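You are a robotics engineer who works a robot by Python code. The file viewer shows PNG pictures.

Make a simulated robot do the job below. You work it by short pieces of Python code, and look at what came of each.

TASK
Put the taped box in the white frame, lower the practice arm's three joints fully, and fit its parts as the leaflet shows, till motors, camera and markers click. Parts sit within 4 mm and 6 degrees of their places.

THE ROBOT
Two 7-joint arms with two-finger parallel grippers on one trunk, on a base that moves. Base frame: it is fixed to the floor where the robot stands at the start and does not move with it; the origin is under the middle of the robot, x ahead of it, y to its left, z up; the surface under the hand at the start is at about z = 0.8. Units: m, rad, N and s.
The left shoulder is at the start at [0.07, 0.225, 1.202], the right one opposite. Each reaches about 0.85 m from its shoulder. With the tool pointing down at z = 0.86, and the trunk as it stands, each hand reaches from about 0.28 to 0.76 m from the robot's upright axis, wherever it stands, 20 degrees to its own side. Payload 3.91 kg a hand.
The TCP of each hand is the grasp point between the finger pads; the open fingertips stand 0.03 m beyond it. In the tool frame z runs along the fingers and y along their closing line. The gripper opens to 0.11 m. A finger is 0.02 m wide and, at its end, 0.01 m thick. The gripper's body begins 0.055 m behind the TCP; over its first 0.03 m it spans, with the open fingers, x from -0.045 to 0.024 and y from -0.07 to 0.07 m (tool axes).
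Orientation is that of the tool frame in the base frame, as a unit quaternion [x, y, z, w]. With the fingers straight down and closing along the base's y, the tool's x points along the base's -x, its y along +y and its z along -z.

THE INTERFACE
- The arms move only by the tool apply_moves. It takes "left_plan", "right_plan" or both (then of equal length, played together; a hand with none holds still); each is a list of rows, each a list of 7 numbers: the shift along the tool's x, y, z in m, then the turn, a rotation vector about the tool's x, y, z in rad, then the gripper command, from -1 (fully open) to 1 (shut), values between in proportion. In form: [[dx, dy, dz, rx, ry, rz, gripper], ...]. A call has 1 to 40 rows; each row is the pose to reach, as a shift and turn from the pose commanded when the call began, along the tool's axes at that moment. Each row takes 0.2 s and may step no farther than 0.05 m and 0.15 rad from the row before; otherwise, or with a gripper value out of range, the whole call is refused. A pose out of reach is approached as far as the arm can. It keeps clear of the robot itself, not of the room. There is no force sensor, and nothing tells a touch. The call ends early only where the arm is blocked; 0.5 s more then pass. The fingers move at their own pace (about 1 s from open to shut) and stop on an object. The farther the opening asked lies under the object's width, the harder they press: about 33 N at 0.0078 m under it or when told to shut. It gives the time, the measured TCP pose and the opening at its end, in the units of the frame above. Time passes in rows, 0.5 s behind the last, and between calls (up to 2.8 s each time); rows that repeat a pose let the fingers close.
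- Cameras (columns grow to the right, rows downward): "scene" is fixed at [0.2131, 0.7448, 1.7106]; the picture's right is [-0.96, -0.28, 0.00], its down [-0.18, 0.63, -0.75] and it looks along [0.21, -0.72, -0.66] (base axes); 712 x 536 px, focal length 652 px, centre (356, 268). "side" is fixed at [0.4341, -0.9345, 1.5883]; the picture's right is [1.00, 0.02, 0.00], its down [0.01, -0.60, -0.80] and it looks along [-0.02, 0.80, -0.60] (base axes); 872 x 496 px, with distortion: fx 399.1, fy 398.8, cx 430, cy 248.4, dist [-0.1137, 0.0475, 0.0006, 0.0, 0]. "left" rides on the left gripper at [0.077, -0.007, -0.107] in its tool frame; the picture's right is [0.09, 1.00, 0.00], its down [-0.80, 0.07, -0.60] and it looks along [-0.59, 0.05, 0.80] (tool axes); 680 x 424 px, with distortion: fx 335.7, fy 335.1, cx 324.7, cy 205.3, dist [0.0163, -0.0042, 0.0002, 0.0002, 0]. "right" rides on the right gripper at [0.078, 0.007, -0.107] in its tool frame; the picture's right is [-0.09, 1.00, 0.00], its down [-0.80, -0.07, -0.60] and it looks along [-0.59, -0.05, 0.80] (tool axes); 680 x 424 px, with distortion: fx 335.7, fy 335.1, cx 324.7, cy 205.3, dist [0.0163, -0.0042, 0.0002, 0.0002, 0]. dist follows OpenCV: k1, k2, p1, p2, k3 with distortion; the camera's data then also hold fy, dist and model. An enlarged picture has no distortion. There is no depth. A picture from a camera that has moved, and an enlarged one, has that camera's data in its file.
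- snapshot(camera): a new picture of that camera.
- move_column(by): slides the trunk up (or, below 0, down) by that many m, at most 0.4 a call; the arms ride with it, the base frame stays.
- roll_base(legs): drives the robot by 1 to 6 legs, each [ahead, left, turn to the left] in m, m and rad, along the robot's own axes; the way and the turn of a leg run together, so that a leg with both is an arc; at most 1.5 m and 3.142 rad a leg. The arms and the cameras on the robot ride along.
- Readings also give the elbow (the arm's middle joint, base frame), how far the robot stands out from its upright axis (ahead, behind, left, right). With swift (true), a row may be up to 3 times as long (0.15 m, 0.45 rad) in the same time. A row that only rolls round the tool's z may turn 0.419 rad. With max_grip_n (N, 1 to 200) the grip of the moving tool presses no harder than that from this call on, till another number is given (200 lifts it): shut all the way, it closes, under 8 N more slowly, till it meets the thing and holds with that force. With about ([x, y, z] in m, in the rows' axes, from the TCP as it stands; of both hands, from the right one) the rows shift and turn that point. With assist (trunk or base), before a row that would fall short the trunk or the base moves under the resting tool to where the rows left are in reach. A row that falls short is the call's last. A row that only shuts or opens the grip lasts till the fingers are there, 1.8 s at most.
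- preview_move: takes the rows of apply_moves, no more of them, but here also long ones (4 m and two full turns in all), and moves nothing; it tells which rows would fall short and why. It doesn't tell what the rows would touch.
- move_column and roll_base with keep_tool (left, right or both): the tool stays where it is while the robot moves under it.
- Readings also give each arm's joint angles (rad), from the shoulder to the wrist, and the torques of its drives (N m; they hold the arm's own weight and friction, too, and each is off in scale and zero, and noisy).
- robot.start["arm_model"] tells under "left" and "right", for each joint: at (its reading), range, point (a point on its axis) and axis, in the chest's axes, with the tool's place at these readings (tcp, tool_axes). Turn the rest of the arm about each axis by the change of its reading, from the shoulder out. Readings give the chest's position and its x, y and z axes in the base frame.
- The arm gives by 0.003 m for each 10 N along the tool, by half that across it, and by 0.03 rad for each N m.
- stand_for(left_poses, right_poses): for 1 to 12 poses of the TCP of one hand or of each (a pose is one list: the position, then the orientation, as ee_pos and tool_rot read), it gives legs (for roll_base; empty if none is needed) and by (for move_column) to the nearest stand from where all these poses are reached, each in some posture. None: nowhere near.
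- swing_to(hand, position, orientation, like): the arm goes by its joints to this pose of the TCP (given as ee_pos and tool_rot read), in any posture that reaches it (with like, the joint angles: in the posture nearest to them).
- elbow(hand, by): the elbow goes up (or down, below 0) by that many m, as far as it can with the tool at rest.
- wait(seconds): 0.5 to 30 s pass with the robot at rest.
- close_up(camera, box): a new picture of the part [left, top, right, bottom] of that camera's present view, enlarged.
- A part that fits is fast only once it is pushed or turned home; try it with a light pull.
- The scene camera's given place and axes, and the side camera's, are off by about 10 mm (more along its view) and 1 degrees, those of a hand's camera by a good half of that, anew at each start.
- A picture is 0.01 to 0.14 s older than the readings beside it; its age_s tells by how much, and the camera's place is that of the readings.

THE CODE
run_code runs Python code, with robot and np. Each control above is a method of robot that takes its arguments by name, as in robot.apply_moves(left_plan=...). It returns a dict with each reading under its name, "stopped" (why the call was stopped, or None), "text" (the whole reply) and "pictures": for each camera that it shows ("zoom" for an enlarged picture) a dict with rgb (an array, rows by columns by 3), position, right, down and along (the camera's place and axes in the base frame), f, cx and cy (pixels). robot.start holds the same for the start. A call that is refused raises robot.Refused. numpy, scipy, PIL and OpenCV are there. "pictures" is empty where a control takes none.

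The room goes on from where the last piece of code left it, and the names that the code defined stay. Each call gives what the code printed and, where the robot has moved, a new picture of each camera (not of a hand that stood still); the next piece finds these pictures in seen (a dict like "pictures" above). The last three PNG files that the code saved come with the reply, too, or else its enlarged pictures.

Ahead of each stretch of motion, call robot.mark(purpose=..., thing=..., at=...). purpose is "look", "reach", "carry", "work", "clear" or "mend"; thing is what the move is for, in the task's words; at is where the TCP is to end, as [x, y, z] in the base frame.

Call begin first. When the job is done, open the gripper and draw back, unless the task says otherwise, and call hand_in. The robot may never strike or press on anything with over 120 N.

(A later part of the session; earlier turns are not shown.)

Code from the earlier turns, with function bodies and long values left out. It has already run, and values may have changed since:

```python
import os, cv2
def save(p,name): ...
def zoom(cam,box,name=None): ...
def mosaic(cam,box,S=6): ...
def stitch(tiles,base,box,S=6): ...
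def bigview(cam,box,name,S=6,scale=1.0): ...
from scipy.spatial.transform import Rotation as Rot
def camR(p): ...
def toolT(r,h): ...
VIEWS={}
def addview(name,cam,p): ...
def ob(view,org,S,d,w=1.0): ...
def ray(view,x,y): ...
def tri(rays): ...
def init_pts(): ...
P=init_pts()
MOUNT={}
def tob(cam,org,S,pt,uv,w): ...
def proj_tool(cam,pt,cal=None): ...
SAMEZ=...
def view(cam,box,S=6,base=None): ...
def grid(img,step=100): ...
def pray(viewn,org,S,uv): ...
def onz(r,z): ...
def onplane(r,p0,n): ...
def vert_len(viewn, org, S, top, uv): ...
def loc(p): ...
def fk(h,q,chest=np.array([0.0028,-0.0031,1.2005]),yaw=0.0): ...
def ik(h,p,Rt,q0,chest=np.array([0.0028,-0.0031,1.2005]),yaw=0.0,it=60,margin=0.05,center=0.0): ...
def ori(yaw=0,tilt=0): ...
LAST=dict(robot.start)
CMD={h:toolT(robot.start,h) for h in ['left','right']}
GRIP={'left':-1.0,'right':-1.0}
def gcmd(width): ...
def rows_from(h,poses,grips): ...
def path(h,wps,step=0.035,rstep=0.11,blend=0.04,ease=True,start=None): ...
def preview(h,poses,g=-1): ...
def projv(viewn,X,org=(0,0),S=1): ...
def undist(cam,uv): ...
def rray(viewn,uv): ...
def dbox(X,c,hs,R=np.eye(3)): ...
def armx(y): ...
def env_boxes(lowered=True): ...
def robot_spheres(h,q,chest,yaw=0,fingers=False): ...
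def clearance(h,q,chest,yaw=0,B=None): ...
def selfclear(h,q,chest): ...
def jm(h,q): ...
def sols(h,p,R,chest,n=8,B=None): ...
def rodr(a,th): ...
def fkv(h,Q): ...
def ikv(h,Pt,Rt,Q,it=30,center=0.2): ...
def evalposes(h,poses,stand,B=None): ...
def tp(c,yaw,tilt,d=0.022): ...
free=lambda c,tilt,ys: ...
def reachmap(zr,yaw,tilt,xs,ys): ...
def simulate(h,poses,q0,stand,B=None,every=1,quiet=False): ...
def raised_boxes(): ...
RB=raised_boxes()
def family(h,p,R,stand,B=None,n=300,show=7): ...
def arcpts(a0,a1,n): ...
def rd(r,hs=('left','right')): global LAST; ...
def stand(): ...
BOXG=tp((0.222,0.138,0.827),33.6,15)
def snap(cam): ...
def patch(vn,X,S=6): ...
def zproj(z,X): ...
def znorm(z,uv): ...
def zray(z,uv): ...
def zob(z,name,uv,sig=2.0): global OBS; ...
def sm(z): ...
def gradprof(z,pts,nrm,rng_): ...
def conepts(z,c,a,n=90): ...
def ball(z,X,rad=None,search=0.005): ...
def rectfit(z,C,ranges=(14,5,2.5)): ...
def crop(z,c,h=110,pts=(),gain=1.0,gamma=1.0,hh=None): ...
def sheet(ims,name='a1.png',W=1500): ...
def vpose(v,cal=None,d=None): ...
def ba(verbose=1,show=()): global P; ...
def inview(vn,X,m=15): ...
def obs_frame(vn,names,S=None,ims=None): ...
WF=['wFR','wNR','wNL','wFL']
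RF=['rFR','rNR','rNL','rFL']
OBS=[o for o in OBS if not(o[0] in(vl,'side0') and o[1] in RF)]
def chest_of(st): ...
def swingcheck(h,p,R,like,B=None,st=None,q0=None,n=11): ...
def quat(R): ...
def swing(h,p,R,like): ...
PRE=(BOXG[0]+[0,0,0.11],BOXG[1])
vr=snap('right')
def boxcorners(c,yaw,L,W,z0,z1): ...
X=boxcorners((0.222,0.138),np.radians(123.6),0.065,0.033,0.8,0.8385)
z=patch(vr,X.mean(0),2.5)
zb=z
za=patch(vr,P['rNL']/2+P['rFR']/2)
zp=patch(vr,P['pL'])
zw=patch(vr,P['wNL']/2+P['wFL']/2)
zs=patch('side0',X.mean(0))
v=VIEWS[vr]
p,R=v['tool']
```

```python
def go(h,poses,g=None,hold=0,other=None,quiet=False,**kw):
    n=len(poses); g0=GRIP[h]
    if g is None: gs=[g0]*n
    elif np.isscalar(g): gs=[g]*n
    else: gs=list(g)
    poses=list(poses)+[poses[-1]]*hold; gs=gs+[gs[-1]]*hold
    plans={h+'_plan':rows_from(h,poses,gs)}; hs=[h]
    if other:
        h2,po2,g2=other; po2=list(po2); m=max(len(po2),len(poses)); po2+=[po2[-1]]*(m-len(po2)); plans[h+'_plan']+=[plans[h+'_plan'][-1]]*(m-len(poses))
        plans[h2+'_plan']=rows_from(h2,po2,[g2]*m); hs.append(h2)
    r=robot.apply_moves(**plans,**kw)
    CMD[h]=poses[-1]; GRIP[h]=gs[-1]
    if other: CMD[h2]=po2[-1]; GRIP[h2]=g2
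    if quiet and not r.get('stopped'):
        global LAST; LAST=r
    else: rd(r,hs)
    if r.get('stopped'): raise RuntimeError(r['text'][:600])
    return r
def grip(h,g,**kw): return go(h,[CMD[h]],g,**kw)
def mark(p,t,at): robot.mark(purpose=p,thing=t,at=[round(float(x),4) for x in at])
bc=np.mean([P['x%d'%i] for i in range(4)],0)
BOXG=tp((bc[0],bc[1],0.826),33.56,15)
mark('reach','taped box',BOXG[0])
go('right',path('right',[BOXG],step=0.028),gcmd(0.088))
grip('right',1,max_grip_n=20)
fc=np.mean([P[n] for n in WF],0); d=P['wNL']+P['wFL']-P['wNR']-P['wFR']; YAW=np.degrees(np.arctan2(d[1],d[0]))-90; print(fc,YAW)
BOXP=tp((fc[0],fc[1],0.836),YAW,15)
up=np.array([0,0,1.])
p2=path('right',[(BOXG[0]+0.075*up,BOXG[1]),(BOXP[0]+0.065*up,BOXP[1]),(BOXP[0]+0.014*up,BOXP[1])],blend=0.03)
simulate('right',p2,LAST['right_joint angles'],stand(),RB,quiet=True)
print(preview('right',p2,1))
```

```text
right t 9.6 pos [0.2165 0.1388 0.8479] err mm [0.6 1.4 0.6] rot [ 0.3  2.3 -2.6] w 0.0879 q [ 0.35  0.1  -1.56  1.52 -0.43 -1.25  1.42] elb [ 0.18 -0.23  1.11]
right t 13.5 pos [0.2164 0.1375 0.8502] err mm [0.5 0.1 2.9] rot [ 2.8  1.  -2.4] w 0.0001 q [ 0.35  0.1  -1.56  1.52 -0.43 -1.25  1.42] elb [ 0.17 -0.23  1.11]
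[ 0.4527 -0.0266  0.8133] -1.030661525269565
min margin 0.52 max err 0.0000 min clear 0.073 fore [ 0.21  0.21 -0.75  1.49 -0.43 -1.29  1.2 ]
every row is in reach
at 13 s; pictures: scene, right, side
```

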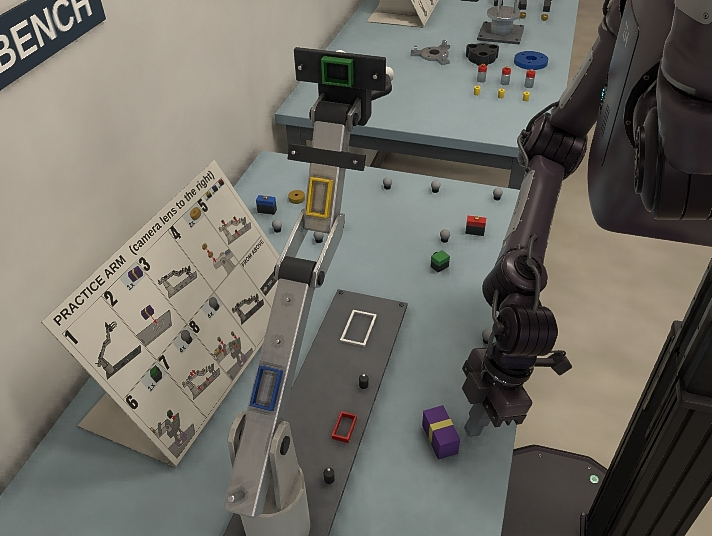

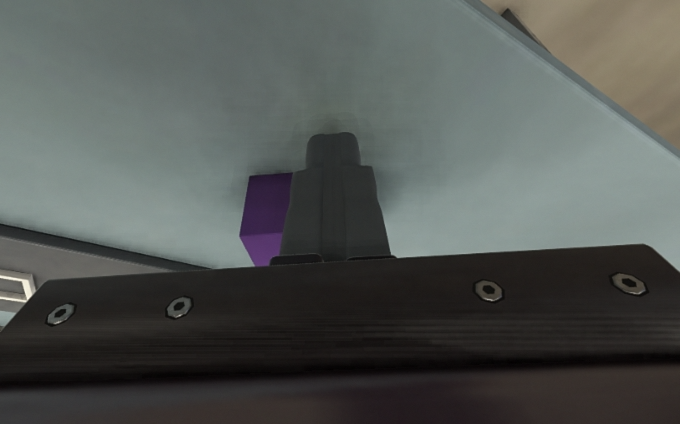

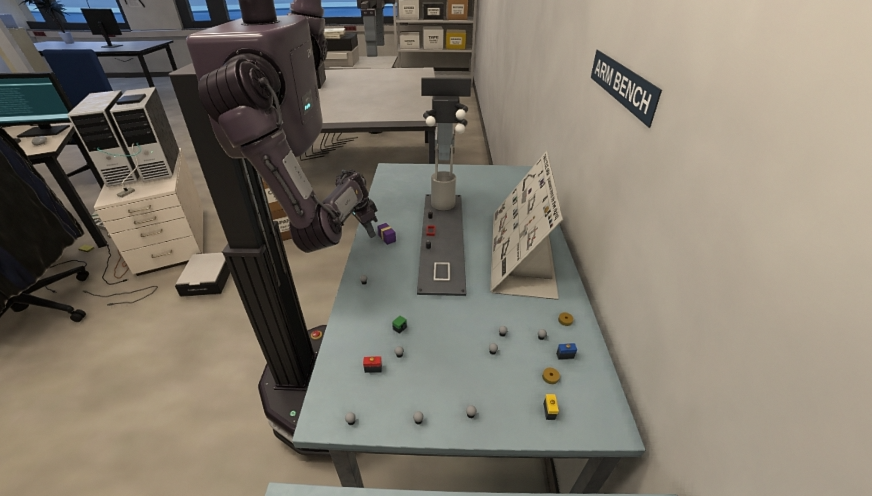

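```python
import glob
fs=sorted(glob.glob('*.png'),key=os.path.getmtime); print(fs[-14:])
print(LAST['text'])
```

```text
['leaf.png', 'rect.png', 'a2.png', 'a3.png', 'a1.png']
clock: 13.5
left_ee_pos: [0.3064, -0.0419, 1.4574]
left_tool_rot: [0.0, 1.0, 0.001, 0.0]
left_grip_width: 0.1101
left_joint angles: [2.96, 0.112, -1.936, 1.749, -1.0, 1.321, -2.927]
left_joint torques: [6.17, 5.41, 2.05, -7.91, 0.01, 0.01, 0.0]
left_elbow: [0.1337, 0.2397, 1.6877]
right_ee_pos: [0.2164, 0.1375, 0.8502]
right_tool_rot: [-0.285, 0.95, 0.039, 0.125]
right_grip_width: 0.0001
right_joint angles: [0.349, 0.103, -1.555, 1.525, -0.429, -1.251, 1.417]
right_joint torques: [3.53, -8.9, 4.47, 8.75, 0.38, -0.09, 0.04]
right_elbow: [0.1745, -0.234, 1.1068]
right joints allow a turn about the tool's z of: [3.142, -2.793]
trunk travel left (down, up): [-0.887, 0.053]
robot x, y, heading: [0.0022, 0.0008, 0.001]
stands out: [0.35, 0.265, 0.304, 0.292]
chest position: [0.0019, 0.0005, 1.3908]
chest axes: [[1.0, 0.0, -0.0022], [0.0, 1.0, -0.0001], [0.0022, 0.0001, 1.0]]
at 13 s; pictures: none, as the robot has not moved
```

```python
vr=snap('right')
c0=onz(rray('scene0',(439,421)),0.838); print(c0)
zs=patch('scene0',c0*0.6+0.4*np.array([0.22,0.14,0.83])); zd=patch('side0',c0); zr=patch(vr,CMD['right'][0]+CMD['right'][1]@[0,-0.01,0.01],2.5)
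p,R=CMD['right']; tips=np.array([p+R@[x,0,0.03] for x in (-0.01,0.01)])
sheet([crop(zs,(356,268),350,zproj(zs,tips),hh=260,gamma=0.8),crop(zd,zproj(zd,c0)[0]-[40,0],170,zproj(zd,tips),gain=1.5,hh=130),crop(zr,(340,212),200,zproj(zr,tips),gain=1.8,hh=200)])
```

```text
[0.2728 0.1519 0.838 ]
at 13 s; pictures: a1.png
```

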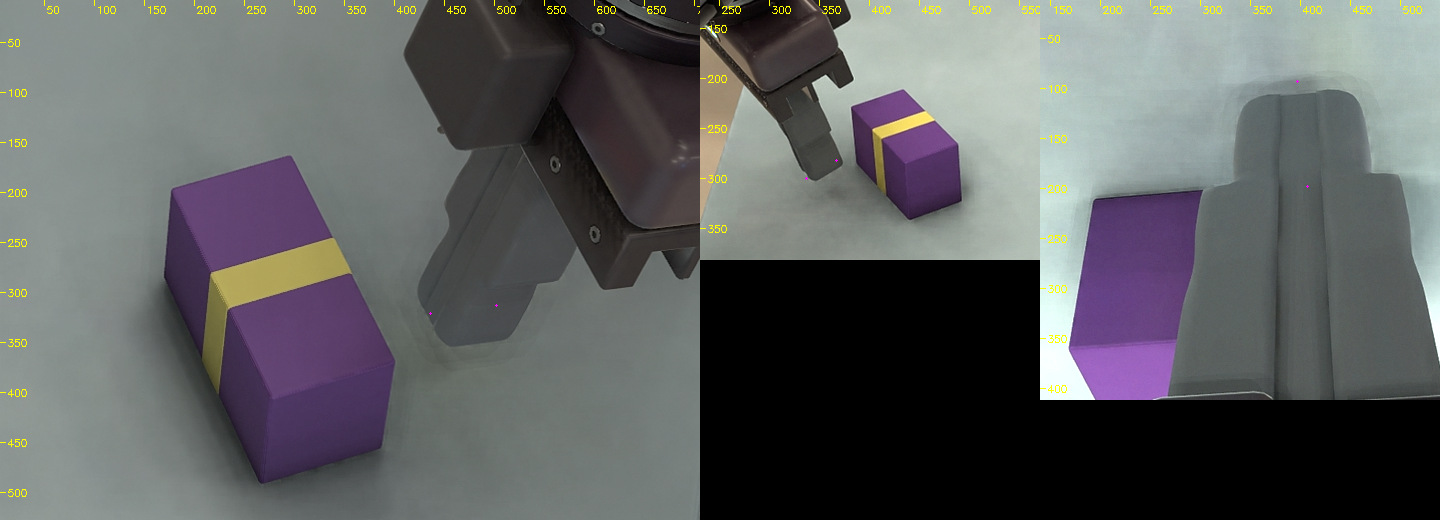

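```python
for i,u in enumerate([(401,368),(297,163),(178,197),(278,406)]): zob(zs,'y%d'%i,u,1.5)
for i,u in enumerate([(382,227),(435,284),(488,265),(434,210)]): zob(zd,'y%d'%i,u,1.5)
SAMEZ[-1]+=['y0','y1','y2','y3']
ba(1,['y0','y1','y2','y3'])
bc=np.mean([P['y%d'%i] for i in range(4)],0); d=P['y0']-P['y1']+P['y3']-P['y2']; by=np.degrees(np.arctan2(d[1],d[0]))-90; print(bc,by)
BOXG=tp((bc[0],bc[1],0.826),by,15)
mark('mend','taped box',BOXG[0])
p0,R=CMD['right']; lat=R[:,1]*((BOXG[0]-p0)@R[:,1])
ps=[(p0+lat*s,R) for s in (0.1,0.3,0.55,0.8,1.0)]
ps+=path('right',[BOXG],step=0.018,start=ps[-1])
go('right',ps,gcmd(0.092))
vr=snap('right')
X=boxcorners(bc,np.radians(by+90),0.065,0.033,0.799,0.838)
z=patch(vr,X.mean(0),1.8); sheet([crop(z,(340,212),330,zproj(z,X),hh=205)])
```

```text
rms 0.28 last view right3 [ 0.5 -0.7 -0.4 -0.5 -0.  -0.9]
y0 [0.2365 0.1747 0.8382] [0.8 0.9 1. ]
y1 [0.2725 0.1205 0.8382] [0.7 0.8 1. ]
y2 [0.3002 0.139  0.8382] [0.8 0.8 1. ]
y3 [0.264  0.1934 0.8382] [0.8 0.9 1. ]
[0.2683 0.1569 0.8382] 33.63904814722372
right t 15.7 pos [0.2625 0.1531 0.8484] err mm [-1.  -0.6  1.1] rot [-0.9  6.1 -3.8] w 0.0918 q [ 0.36  0.04 -1.44  1.41 -0.48 -1.21  1.35] elb [ 0.18 -0.22  1.11]
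at 16 s; pictures: scene, right, side, a1.png
```

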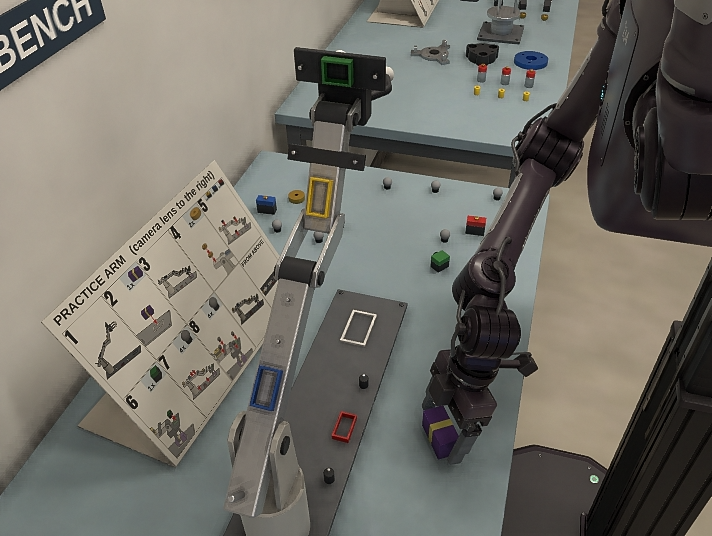

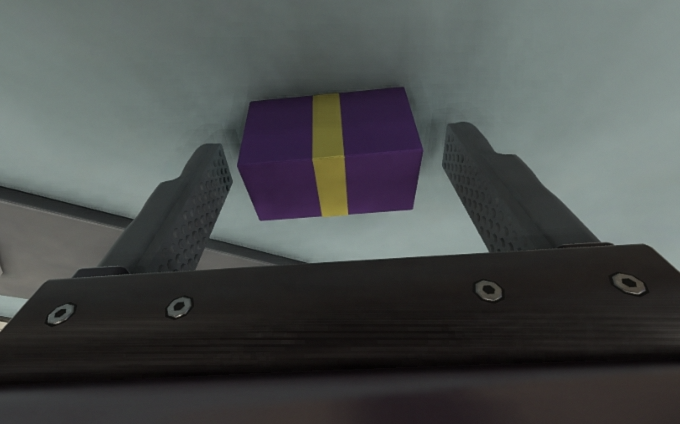

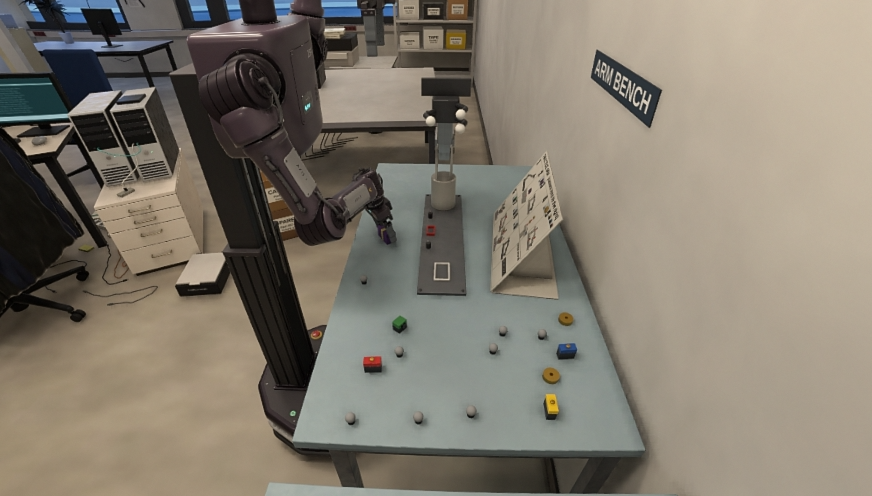

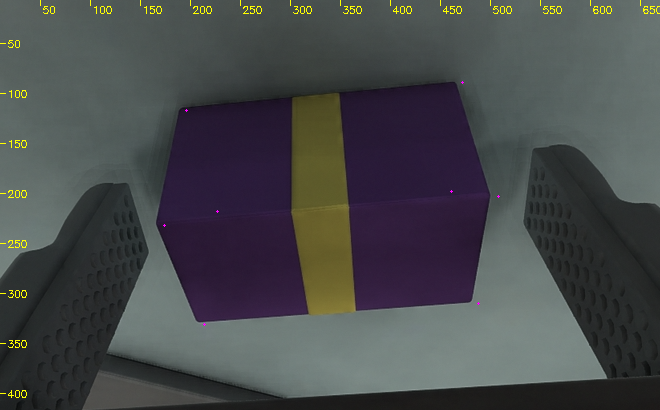

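```python
for i,u in enumerate([(499,202),(166,231),(207,329),(481,308)]): zob(z,'y%d'%i,u,1.5)
ba(1)
mark('reach','taped box',BOXG[0])
r=grip('right',1,max_grip_n=20)
assert 0.06<r['right_grip_width']<0.067
fc=np.mean([P[n] for n in WF],0)
BOXP=tp((fc[0],fc[1],0.836),YAW,15)
p2=path('right',[(BOXG[0]+0.075*up,BOXG[1]),(BOXP[0]+0.07*up,BOXP[1]),(BOXP[0]+0.014*up,BOXP[1])],blend=0.03)
mark('carry','taped box',BOXP[0])
go('right',p2)
vr=snap('right')
X=boxcorners(fc,np.radians(YAW+90),0.065,0.033,0.809+0.014,0.848+0.014); Xf=np.array([P[n] for n in WF])
z=patch(vr,fc+[0,0,0.02],2); zs=patch('scene0',fc+[0,0,0.02]); zd=patch('side0',fc+[0,0,0.02])
sheet([crop(z,(340,212),330,zproj(z,np.vstack([X,Xf])),hh=205),crop(zs,(356,268),170,zproj(zs,np.vstack([X,Xf])),hh=205),crop(zd,(436,248),130,zproj(zd,np.vstack([X,Xf])),hh=205)])
```

```text
rms 0.28 last view right5 [-0.4  0.6  0.3  0.3 -0.   0.3]
right t 17.5 pos [0.2629 0.1531 0.8486] err mm [-0.6 -0.6  1.3] rot [-0.2 -2.  -6.3] w 0.0643 q [ 0.37  0.04 -1.45  1.41 -0.48 -1.21  1.35] elb [ 0.18 -0.22  1.11]
right t 21.1 pos [ 0.4458 -0.0277  0.8682] err mm [-1.4 -0.6 -3.1] rot [-0.2 -1.1  3.8] w 0.0641 q [ 0.25  0.23 -0.8   1.48 -0.53 -1.27  1.34] elb [ 0.16 -0.28  1.11]
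at 21 s; pictures: scene, right, side, a1.png
```

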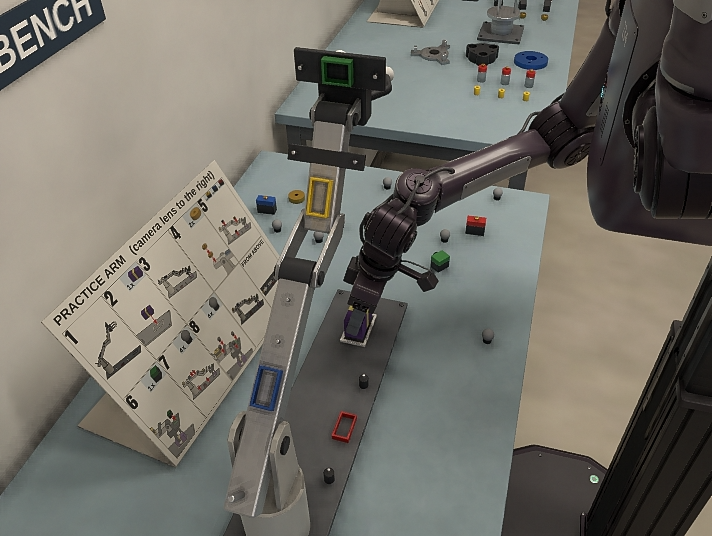

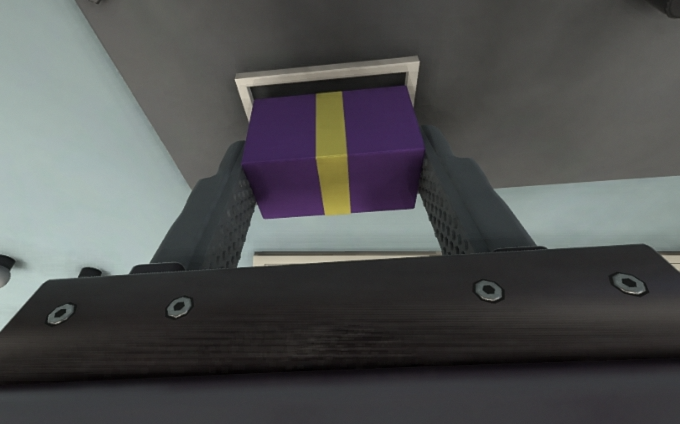

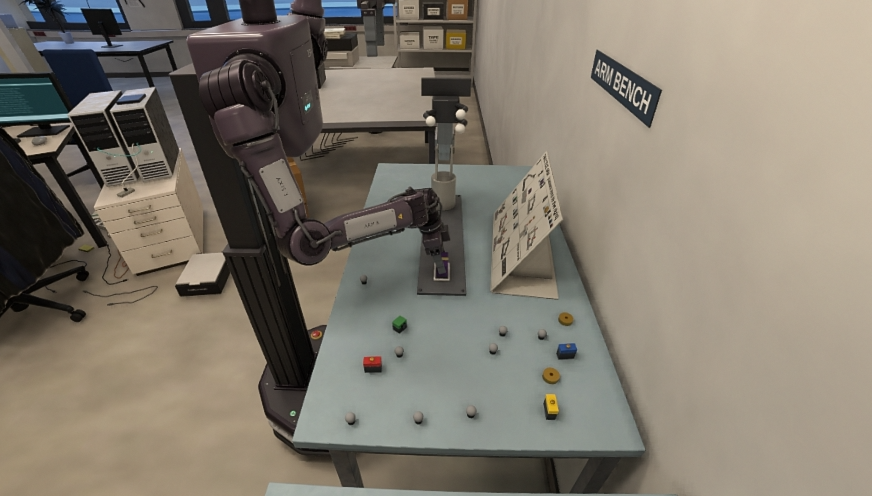

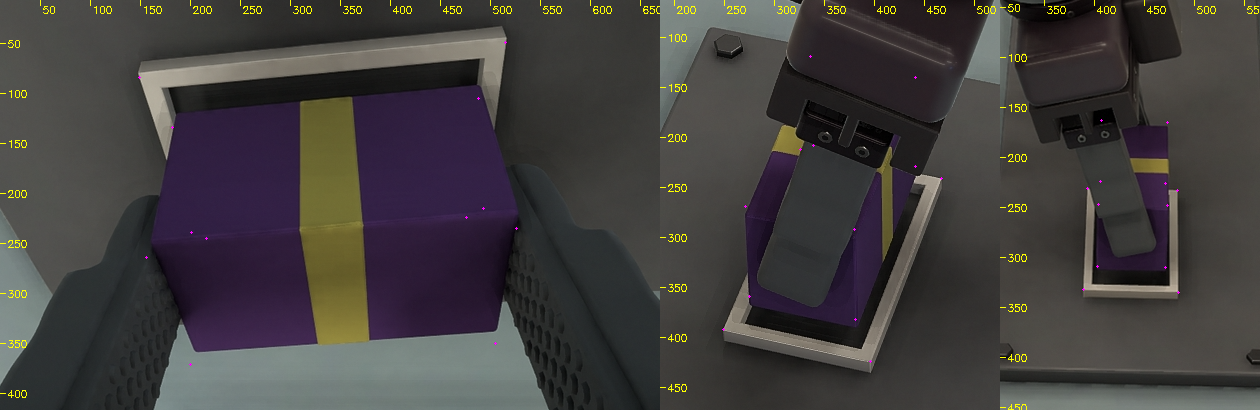

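```python
r=robot.snapshot(camera='right'); print(r.keys()); print(r['text']); p=r['pictures']['right']
print(p['position'],VIEWS[vr]['pos'],p['position']-VIEWS[vr]['pos'])
def tool_from_view(vn,refined=True):
    v=VIEWS[vn]; mp,mR=MOUNT[v['cam']]; d=v.get('d',np.zeros(6)) if refined else np.zeros(6)
    R=Rot.from_rotvec(d[3:]).as_matrix()@v['R']@mR.T; return v['pos']+d[:3]-R@mp,R
for k,v in VIEWS.items():
    if 'tool' in v and v['cam']=='right': p,R=v['tool']; print(k,R.T@(v['pos']-p),Rot.from_matrix(R.T@v['R']@MOUNT['right'][1].T).as_rotvec())
print(tool_from_view(vr)[0]-CMD['right'][0])
```

```text
dict_keys(['stopped', 'text', 'taken', 'pictures'])
taken
[ 0.3421 -0.0177  0.9519] [ 0.3421 -0.0177  0.9519] [0. 0. 0.]
right0 [ 0.0774  0.0069 -0.1055] [0. 0. 0.]
right2 [ 0.0787  0.0072 -0.107 ] [-0.001   0.0014 -0.0018]
right3 [ 0.0779  0.007  -0.1059] [-0.0022  0.001  -0.0017]
right4 [ 0.0775  0.0069 -0.1058] [-0.0015  0.0032  0.0001]
right5 [ 0.0785  0.0063 -0.1043] [-0.0024 -0.0004  0.0015]
right6 [ 0.0785  0.0085 -0.1078] [-0.0009  0.0029  0.0037]
[-0.0033  0.0009 -0.0015]
at 21 s; pictures: none, as the robot has not moved
```

```python
zob(z,'wNR',(150,82),2); zob(z,'wNL',(516,45),2)
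R=BOXP[1]; pd=BOXP[0]+[0.001,0,0.0012]
mark('carry','taped box',pd)
go('right',path('right',[(pd,R)],step=0.006))
AWAY=(np.array([0.38,-0.30,0.98]),ori(-10,10))
mark('clear','taped box',AWAY[0])
grip('right',gcmd(0.085))
p3=path('right',[(pd+[-0.012,0,0.065],R),AWAY],blend=0.03)
go('right',p3)
vl=snap('left'); zl=patch(vl,[0.44,0.03,1.30],3.5); zs=patch('scene0',fc+[0,0,0.02])
X=boxcorners(fc,np.radians(YAW+90),0.065,0.033,0.809,0.848)
sheet([crop(zl,(340,212),330,gamma=0.6,hh=205),crop(zs,(356,268),170,zproj(zs,X),hh=205)])
```

```text
right t 22.1 pos [ 0.4482 -0.0271  0.8575] err mm [ 0.  0. -1.] rot [-0.2 -1.1  3.8] w 0.0641 q [ 0.27  0.24 -0.83  1.44 -0.5  -1.24  1.34] elb [ 0.16 -0.28  1.11]
right t 22.9 pos [ 0.4483 -0.0276  0.857 ] err mm [ 0.1 -0.5 -1.5] rot [-0.2 -1.1  3.8] w 0.0849 q [ 0.27  0.24 -0.82  1.44 -0.5  -1.23  1.33] elb [ 0.16 -0.28  1.11]
right t 26.5 pos [ 0.3813 -0.2986  0.9793] err mm [ 1.3  1.4 -0.7] rot [ 3.  -0.5  2. ] w 0.0849 q [-0.28 -0.12  0.28  2.12 -0.14 -1.64  0.  ] elb [ 0.01 -0.2   1.1 ]
at 27 s; pictures: scene, right, side, a1.png
```

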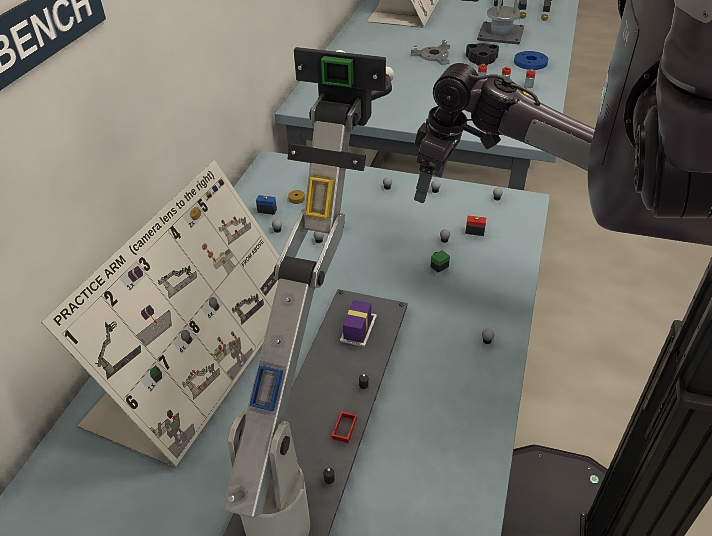

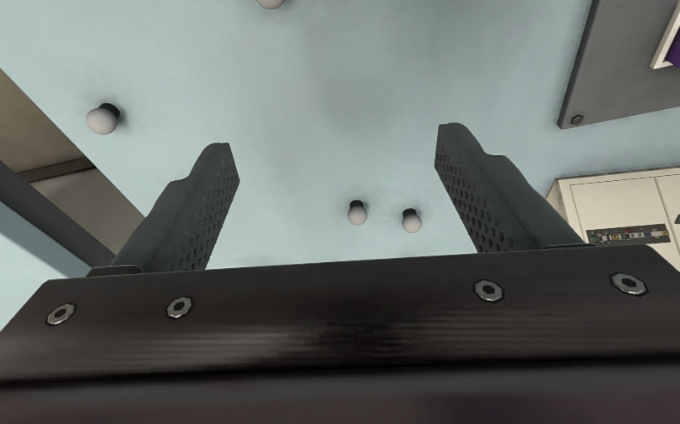

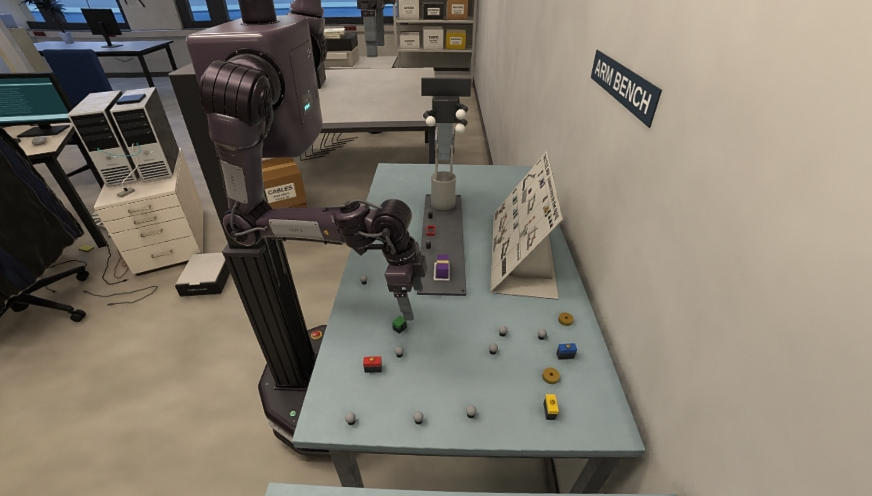

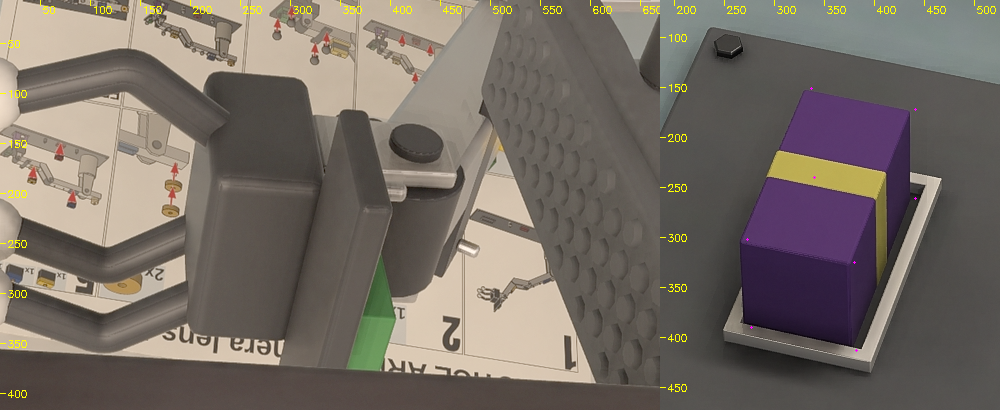

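```python
zob(zl,'wrc',(426,150),3); zob(zl,'plc',(400,216),4); zob(zl,'cb2',(485,258),3)
ob('scene0',(220,30),6,dict(wrc=(819,537),plc=(991,171),cb2=(808,793)),0.6)
vr=snap('right')
for n in ['mC','mF','mH']:
    z=patch(vr,P[n]); b=ball(z,P[n]); 
    if b['inl']>0.7: zob(z,n,b['uv'],1.0)
for n in ['mB','mC','mD','mF','mG','mH']:
    z=patch(vl,P[n]); b=ball(z,P[n]); 
    if b['inl']>0.7: zob(z,n,b['uv'],1.0)
ba(1,['wrc','plc','cb2','elc','shc','u1','u2','peg'])
AX=(P['bNL']+P['bFL']-P['bNR']-P['bFR']); AX[2]=0; AX/=np.linalg.norm(AX); AN=np.array([AX[1],-AX[0],0]); AC=(P['bNL']+P['bFL']+P['bNR']+P['bFR'])/4
for n in ['wrc','plc','cb2','elc','shc','u1','u2','peg']: print(n,loc(P[n]))
def onaxis(p): return p-AN*((p-AC)@AN)
SHO,ELB,WRI=[onaxis(P[n]) for n in ['shc','elc','wrc']]
print(SHO,ELB,WRI,np.linalg.norm(ELB-SHO),np.linalg.norm(WRI-ELB),np.linalg.norm(WRI-SHO))
for nm,uv in [('green top far corner',(608,178)),('green near',(785,196)),('green near low',(788,343))]:
    print(nm,onplane(pray('scene0',(220,30),6,uv),AC+AN*(0.0175 if 'far' in nm else -0.0175),AN))
# cylinder radius from silhouettes
c,d=pray('scene0',(220,30),6,(690,436)); n=np.cross(d,AN); n/=np.linalg.norm(n); print('wrist cyl r',(WRI-c)@n)
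c,d=pray('scene0',(220,30),6,(490,1373)); n=np.cross(d,AN); n/=np.linalg.norm(n); print('elbow cyl r',(ELB-c)@n)
```

```text
rms 3.21 last view right8 [-0.7  0.9 -0.9  0.9  1.8  1. ]
  big left7 cb2 [  8.7 -56.5]
  big scene0 cb2 [-8.1 -5.8]
wrc [0.4254 0.0547 1.2847] [0.9 0.9 1.1]
plc [0.396  0.029  1.3548] [0.9 1.  1. ]
cb2 [0.4244 0.089  1.249 ] [2.  3.8 3. ]
elc [0.4289 0.2053 1.1515] [0.7 0.7 0.7]
shc [0.4275 0.3631 1.028 ] [0.8 0.8 0.8]
u1 [0.4592 0.2855 1.1167] [0.8 0.8 0.7]
u2 [0.4584 0.246  1.1475] [0.8 0.8 0.7]
peg [0.4617 0.4418 1.0288] [0.9 0.9 0.8]
wrc [-0.0289  0.0547  1.2847]
plc [-0.0579  0.029   1.3548]
cb2 [-0.0306  0.089   1.249 ]
elc [-0.0281  0.2053  1.1515]
shc [-0.0323  0.3631  1.028 ]
u1 [0.0008 0.2855 1.1167]
u2 [0.0006 0.246  1.1475]
peg [0.0004 0.4418 1.0288]
[0.4598 0.3625 1.028 ] [0.457  0.2048 1.1515] [0.4544 0.0542 1.2847] 0.20031522143062053 0.20103624203624748 0.4011718445836585
green top far corner [0.4716 0.0415 1.351 ]
green near [0.4365 0.0361 1.3487]
green near low [0.4366 0.0365 1.3174]
wrist cyl r -0.016548470480923724
elbow cyl r -0.01875576799881017
at 27 s; pictures: 182_zoom.png, 183_zoom.png, 184_zoom.png
```

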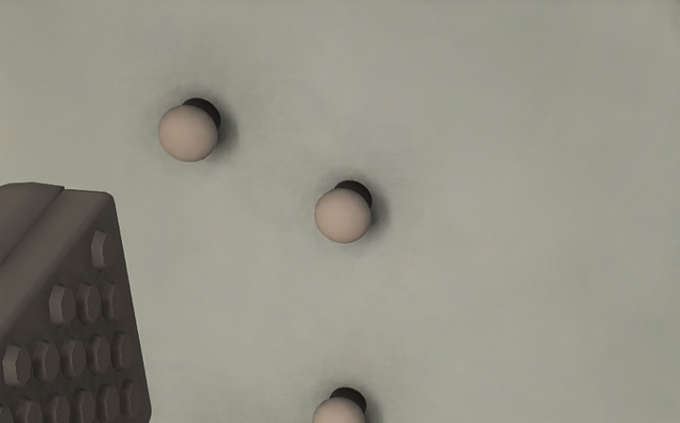

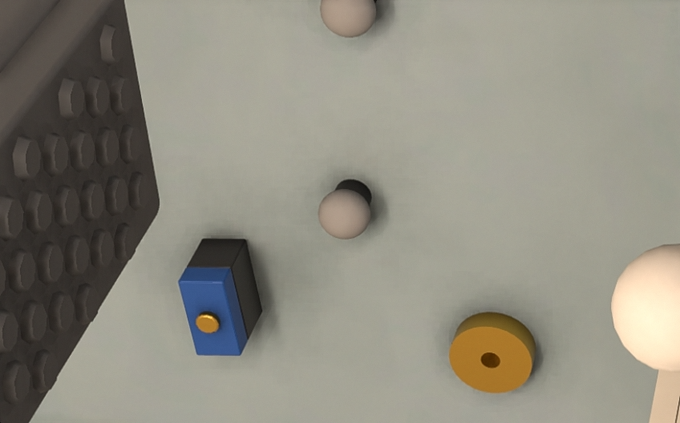

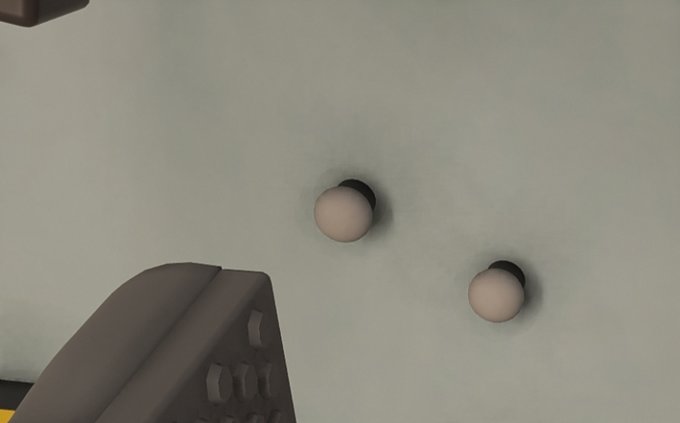

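```python
OBS=[o for o in OBS if o[1]!='cb2']; ba(1)
SHO,ELB,WRI=[onaxis(P[n]) for n in ['shc','elc','wrc']]
def tiny(): save(np.zeros((8,8,3),np.uint8),'t.png')
RW=0.017
def pushpose(a,gap=0.0):
    r=np.interp(a,[-10,0,30,39.8],[0.3955,0.398,0.398,0.401]); W=SHO-AX*r*np.cos(np.radians(a))+up*r*np.sin(np.radians(a))
    R=ori(90+YAW,np.interp(a,[-10,10,39.8],[0,-8,-18])); return (W-R[:,2]*(RW+0.03+gap),R)
A0=np.degrees(np.arcsin((WRI-SHO)[2]/np.linalg.norm(WRI-SHO))); print(A0)
PP=pushpose(A0,0.012)
p1=path('left',[((0.43,0.085,1.435),ori(75,-12)),PP],blend=0.03,rstep=0.125)
parc=[pushpose(a) for a in np.linspace(A0,-10,28)]
q=simulate('left',p1+parc,LAST['left_joint angles'],stand(),env_boxes(False),quiet=True)
print(len(p1)); t=preview('left',p1+parc[::2]); print(t)
if 'every row' in t:
    mark('reach','practice arm',PP[0]); go('left',p1,1.0)
    z=patch('scene0',WRI+[0,0,0.02]); vl=snap('left'); zl=patch(vl,WRI,2)
    sheet([crop(z,(356,268),260,zproj(z,WRI),gamma=0.7,hh=205),crop(zl,(340,212),300,zproj(zl,WRI),gamma=0.7,hh=205)])
```

```text
rms 0.29 last view right8 [-0.7  0.9 -0.9  0.9  1.8  1. ]
39.790842191315114
min margin 0.01 max err 0.0000 min clear 0.202 leaflet [ 1.65  0.   -2.11  1.43 -1.05  0.15 -1.72]
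15
every row is in reach
left t 30.7 pos [0.455  0.0729 1.3406] err mm [ 0.3  0.5 -0.1] rot [-1.3 -0.7 -4.8] w 0.0 q [ 2.42  0.6  -2.    1.84 -1.1   0.79 -1.79] elb [0.25 0.38 1.58]
at 31 s; pictures: scene, left, side, a1.png
```

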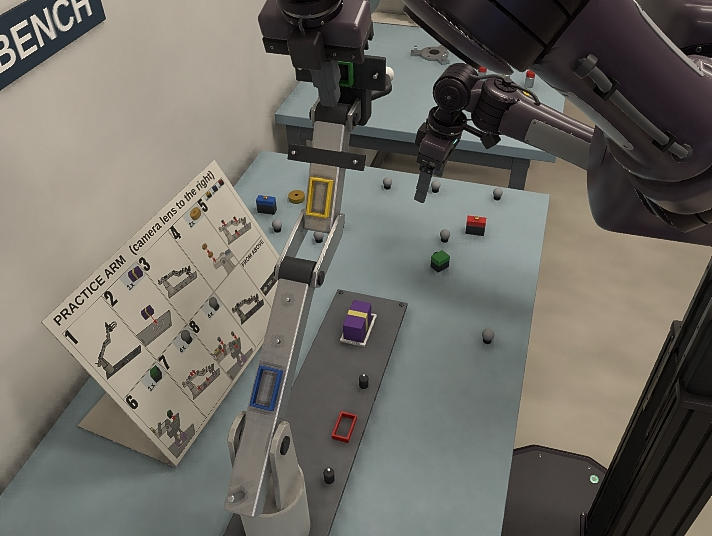

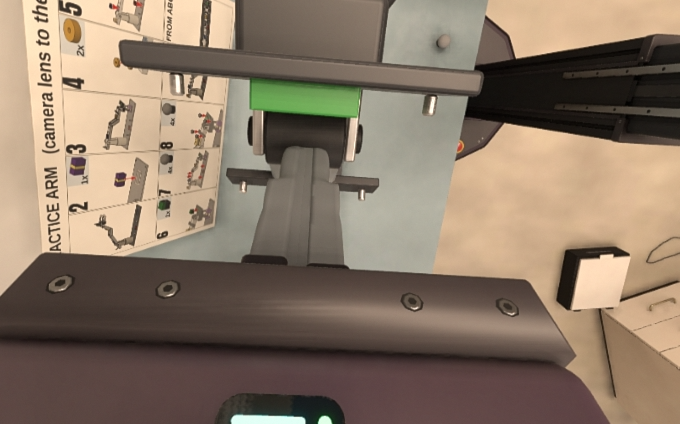

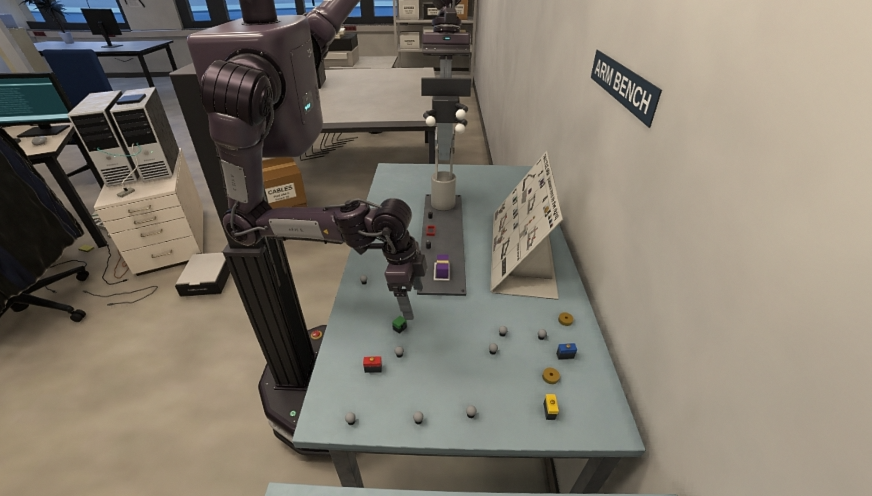

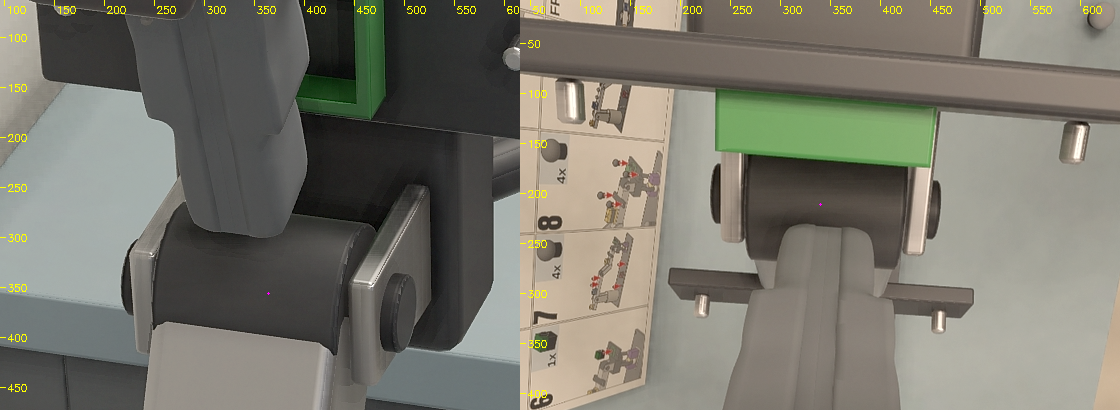

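```python
mark('work','practice arm',pushpose(-10)[0])
ps=[pushpose(A0,0.005)]+[pushpose(a) for a in np.linspace(A0-0.3,24,8)]
r=go('left',ps); print(r['left_joint torques'])
```

```text
left t 33.0 pos [0.452  0.0093 1.239 ] err mm [-1.6  0.2  3.3] rot [-2.4 -2.3 -3.1] w 0.0 q [ 2.21  0.38 -2.    1.83 -1.    0.55 -1.63] elb [0.3  0.32 1.56]
[13.06, 0.65, 5.79, -4.01, -0.1, -0.03, -0.03]
at 33 s; pictures: scene, left, side
```

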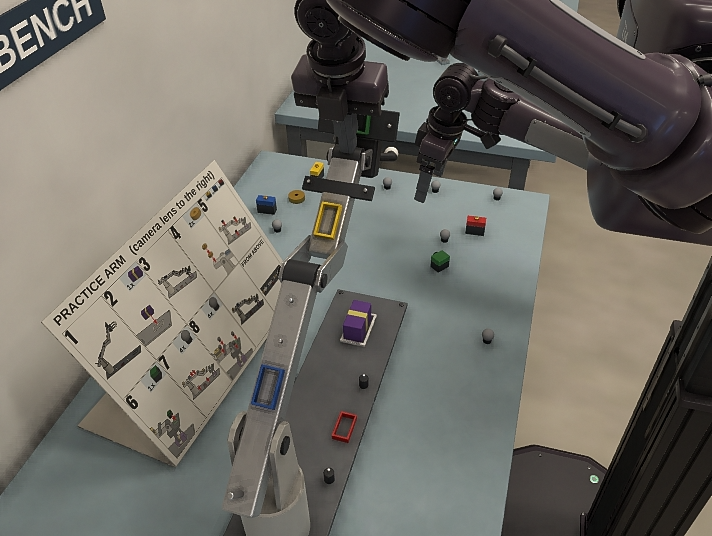

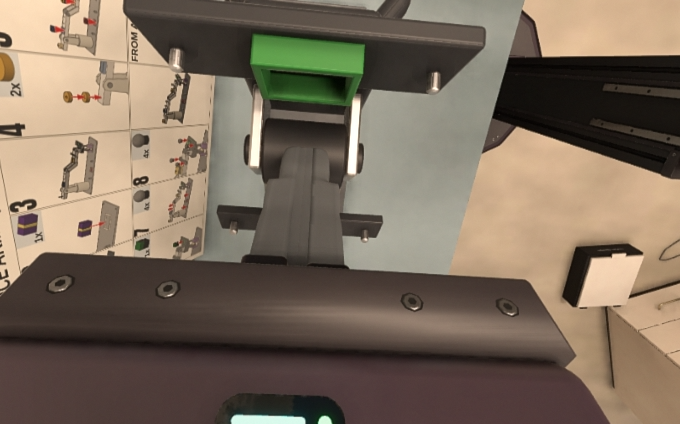

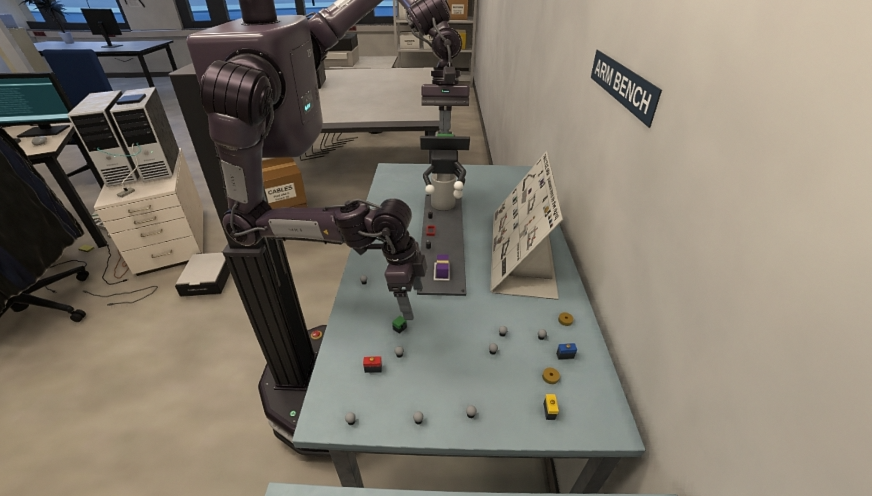

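```python
def pushpose(a,gap=0.0):
    r=np.interp(a,[-10,15,24],[0.3955,0.3955,0.397]); W=SHO-AX*r*np.cos(np.radians(a))+up*r*np.sin(np.radians(a))
    R=ori(90+YAW,np.interp(a,[-10,10,39.8],[0,-8,-18])); return (W-R[:,2]*(RW+0.03+gap),R)
ps=[pushpose(a) for a in list(np.linspace(22.5,-7,13))+[-8.3,-9.3,-10.1,-10.7,-11.1]]
mark('work','practice arm',ps[-1][0])
r=go('left',ps); print(r['left_joint torques'])
z=patch('scene0',SHO-AX*0.2); z2=patch('scene0',[0.453,-0.03,0.93],4)
sheet([crop(z,(356,268),200,zproj(z,SHO-AX*0.2003-AN*0.028),gamma=0.7,hh=205),crop(z2,(356,268),260,gamma=0.7,hh=260)])
```

```text
left t 36.7 pos [ 0.4516 -0.0287  1.0111] err mm [-1.4 -2.9 12.3] rot [-11.4  -5.6  -0.4] w 0.0 q [ 1.79 -0.05 -2.26  1.5  -0.87  0.26 -1.59] elb [0.36 0.19 1.44]
[4.9, 1.13, -3.1, 0.03, -0.82, -0.58, -0.05]
at 37 s; pictures: scene, left, side, a1.png
```

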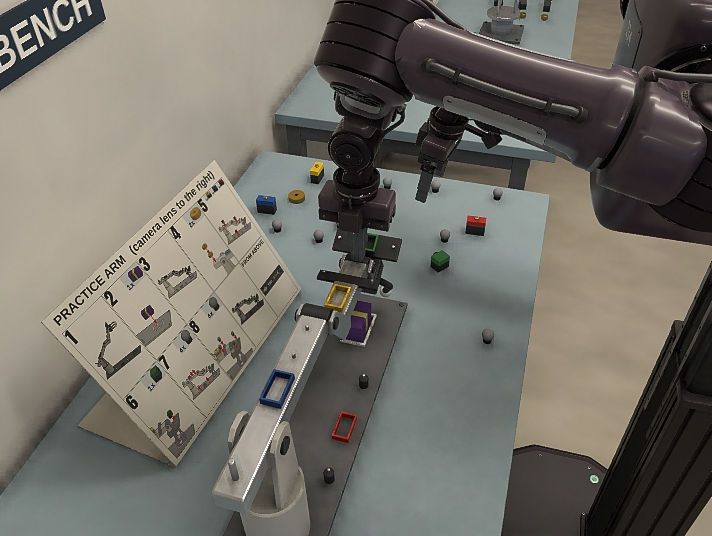

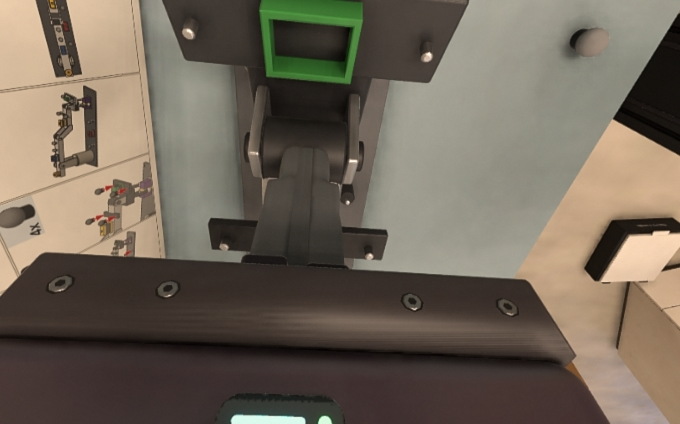

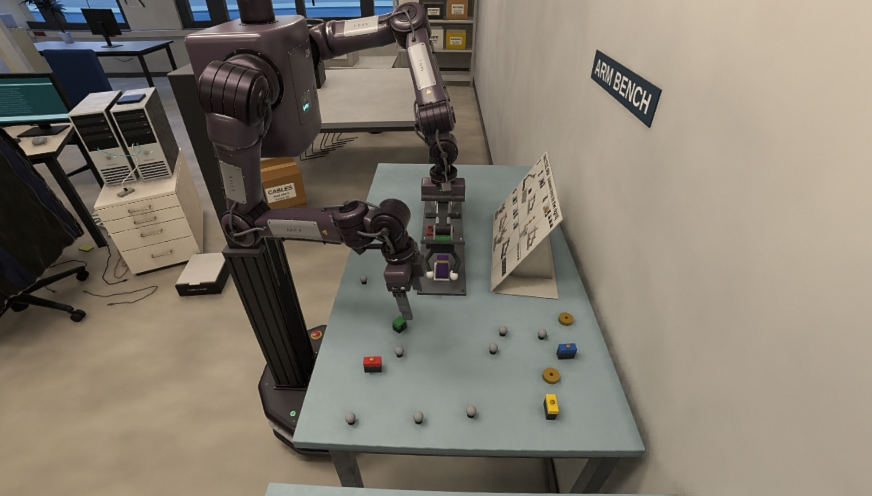

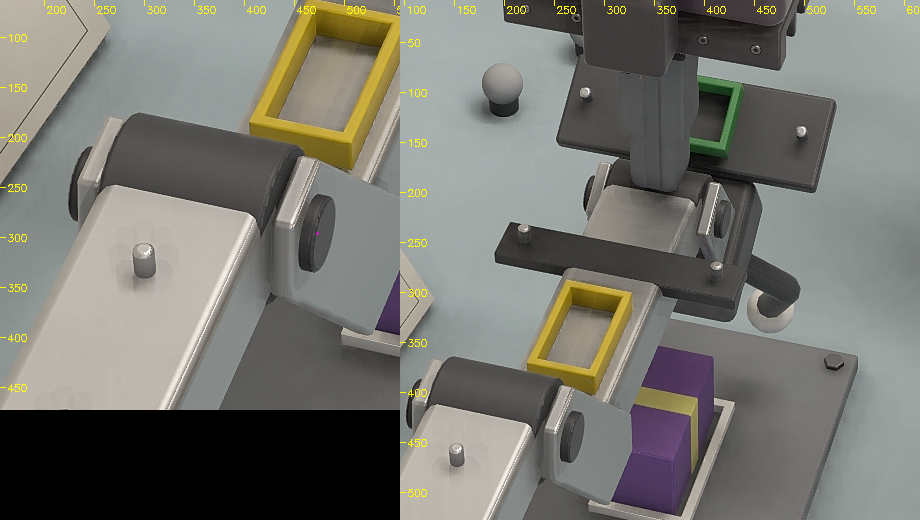

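```python
e=onplane(zray(z,(476,295)),AC-AN*0.0281,AN); w=onplane(zray(z2,(419,226)),AC-AN*0.0289,AN)
print(e,w,zproj(z,SHO-AX*0.2003-AN*0.028))
e0=onaxis(e); w0=onaxis(w)
print('upper angle',np.degrees(np.arctan2(e0[2]-SHO[2],(SHO-e0)@AX)),np.linalg.norm(e0-SHO),'fore',np.degrees(np.arctan2(w0[2]-e0[2],(e0-w0)@AX)),np.linalg.norm(w0-e0))
vl=snap('left')
zl=patch(vl,[0.453,-0.09,0.965],1.6); zd=patch('side0',[0.453,-0.07,0.93])
sheet([crop(zl,(340,212),335,gamma=0.7,hh=205),crop(zd,(436,248),200,gamma=0.7,hh=205)])
```

```text
[0.4281 0.161  1.0267] [ 0.4241 -0.0254  0.9654] [[473.327  295.7636]]
upper angle -0.3632462378232102 0.20181788007525367 fore -18.185306992195144 0.19622584195102757
at 37 s; pictures: a1.png
```

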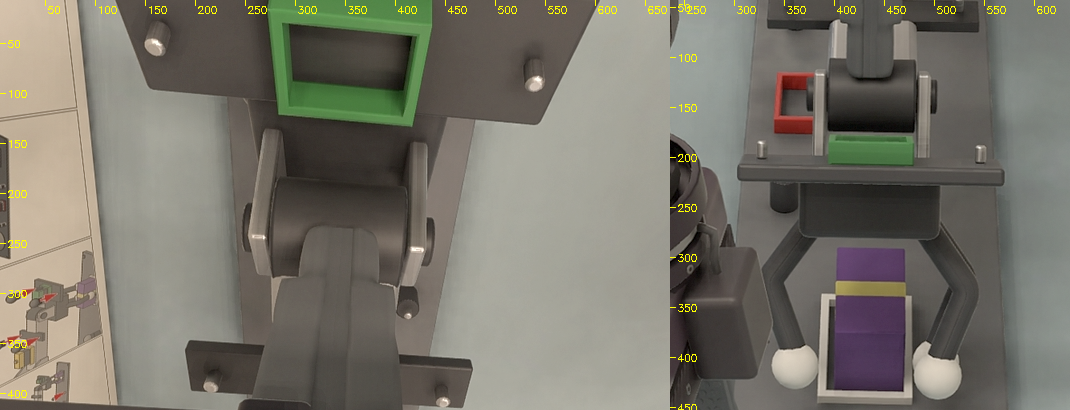

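```python
def ap(y,z,xl=0.0): return np.array([armx(y),y,z])+AN*xl
R=ori(90+YAW,0)
p1=path('left',[(ap(-0.027,1.04),R),(ap(-0.095,1.042),R),(ap(-0.095,1.015),R)],step=0.022,blend=0.015)
p2=[(ap(-0.095,zz),R) for zz in [1.006,0.998,0.99,0.982,0.975,0.969,0.964,0.960]]
t=preview('left',p1+p2); print(t)
if 'every row' in t:
    mark('work','practice arm',p2[-1][0])
    r=go('left',p1+p2,[1.0]+[gcmd(0.045)]*(len(p1)+len(p2)-1)); print(r['left_joint torques'])
    vl=snap('left'); zl=patch(vl,[0.453,-0.08,0.94],2); zd=patch('side0',[0.453,-0.07,0.90])
    sheet([crop(zl,(340,212),335,gamma=0.7,hh=205),crop(zd,(436,248),200,gamma=0.7,hh=205)])
```

```text
every row is in reach
left t 40.2 pos [ 0.4504 -0.0935  0.9697] err mm [-1.3  1.5  9.7] rot [ 1.4 -1.4  3.8] w 0.0444 q [ 1.56 -0.23 -2.16  1.16 -1.02  0.21 -1.7 ] elb [0.36 0.14 1.38]
[8.11, -1.98, 2.97, -1.17, 1.28, -0.22, -0.05]
at 40 s; pictures: scene, left, side, a1.png
```

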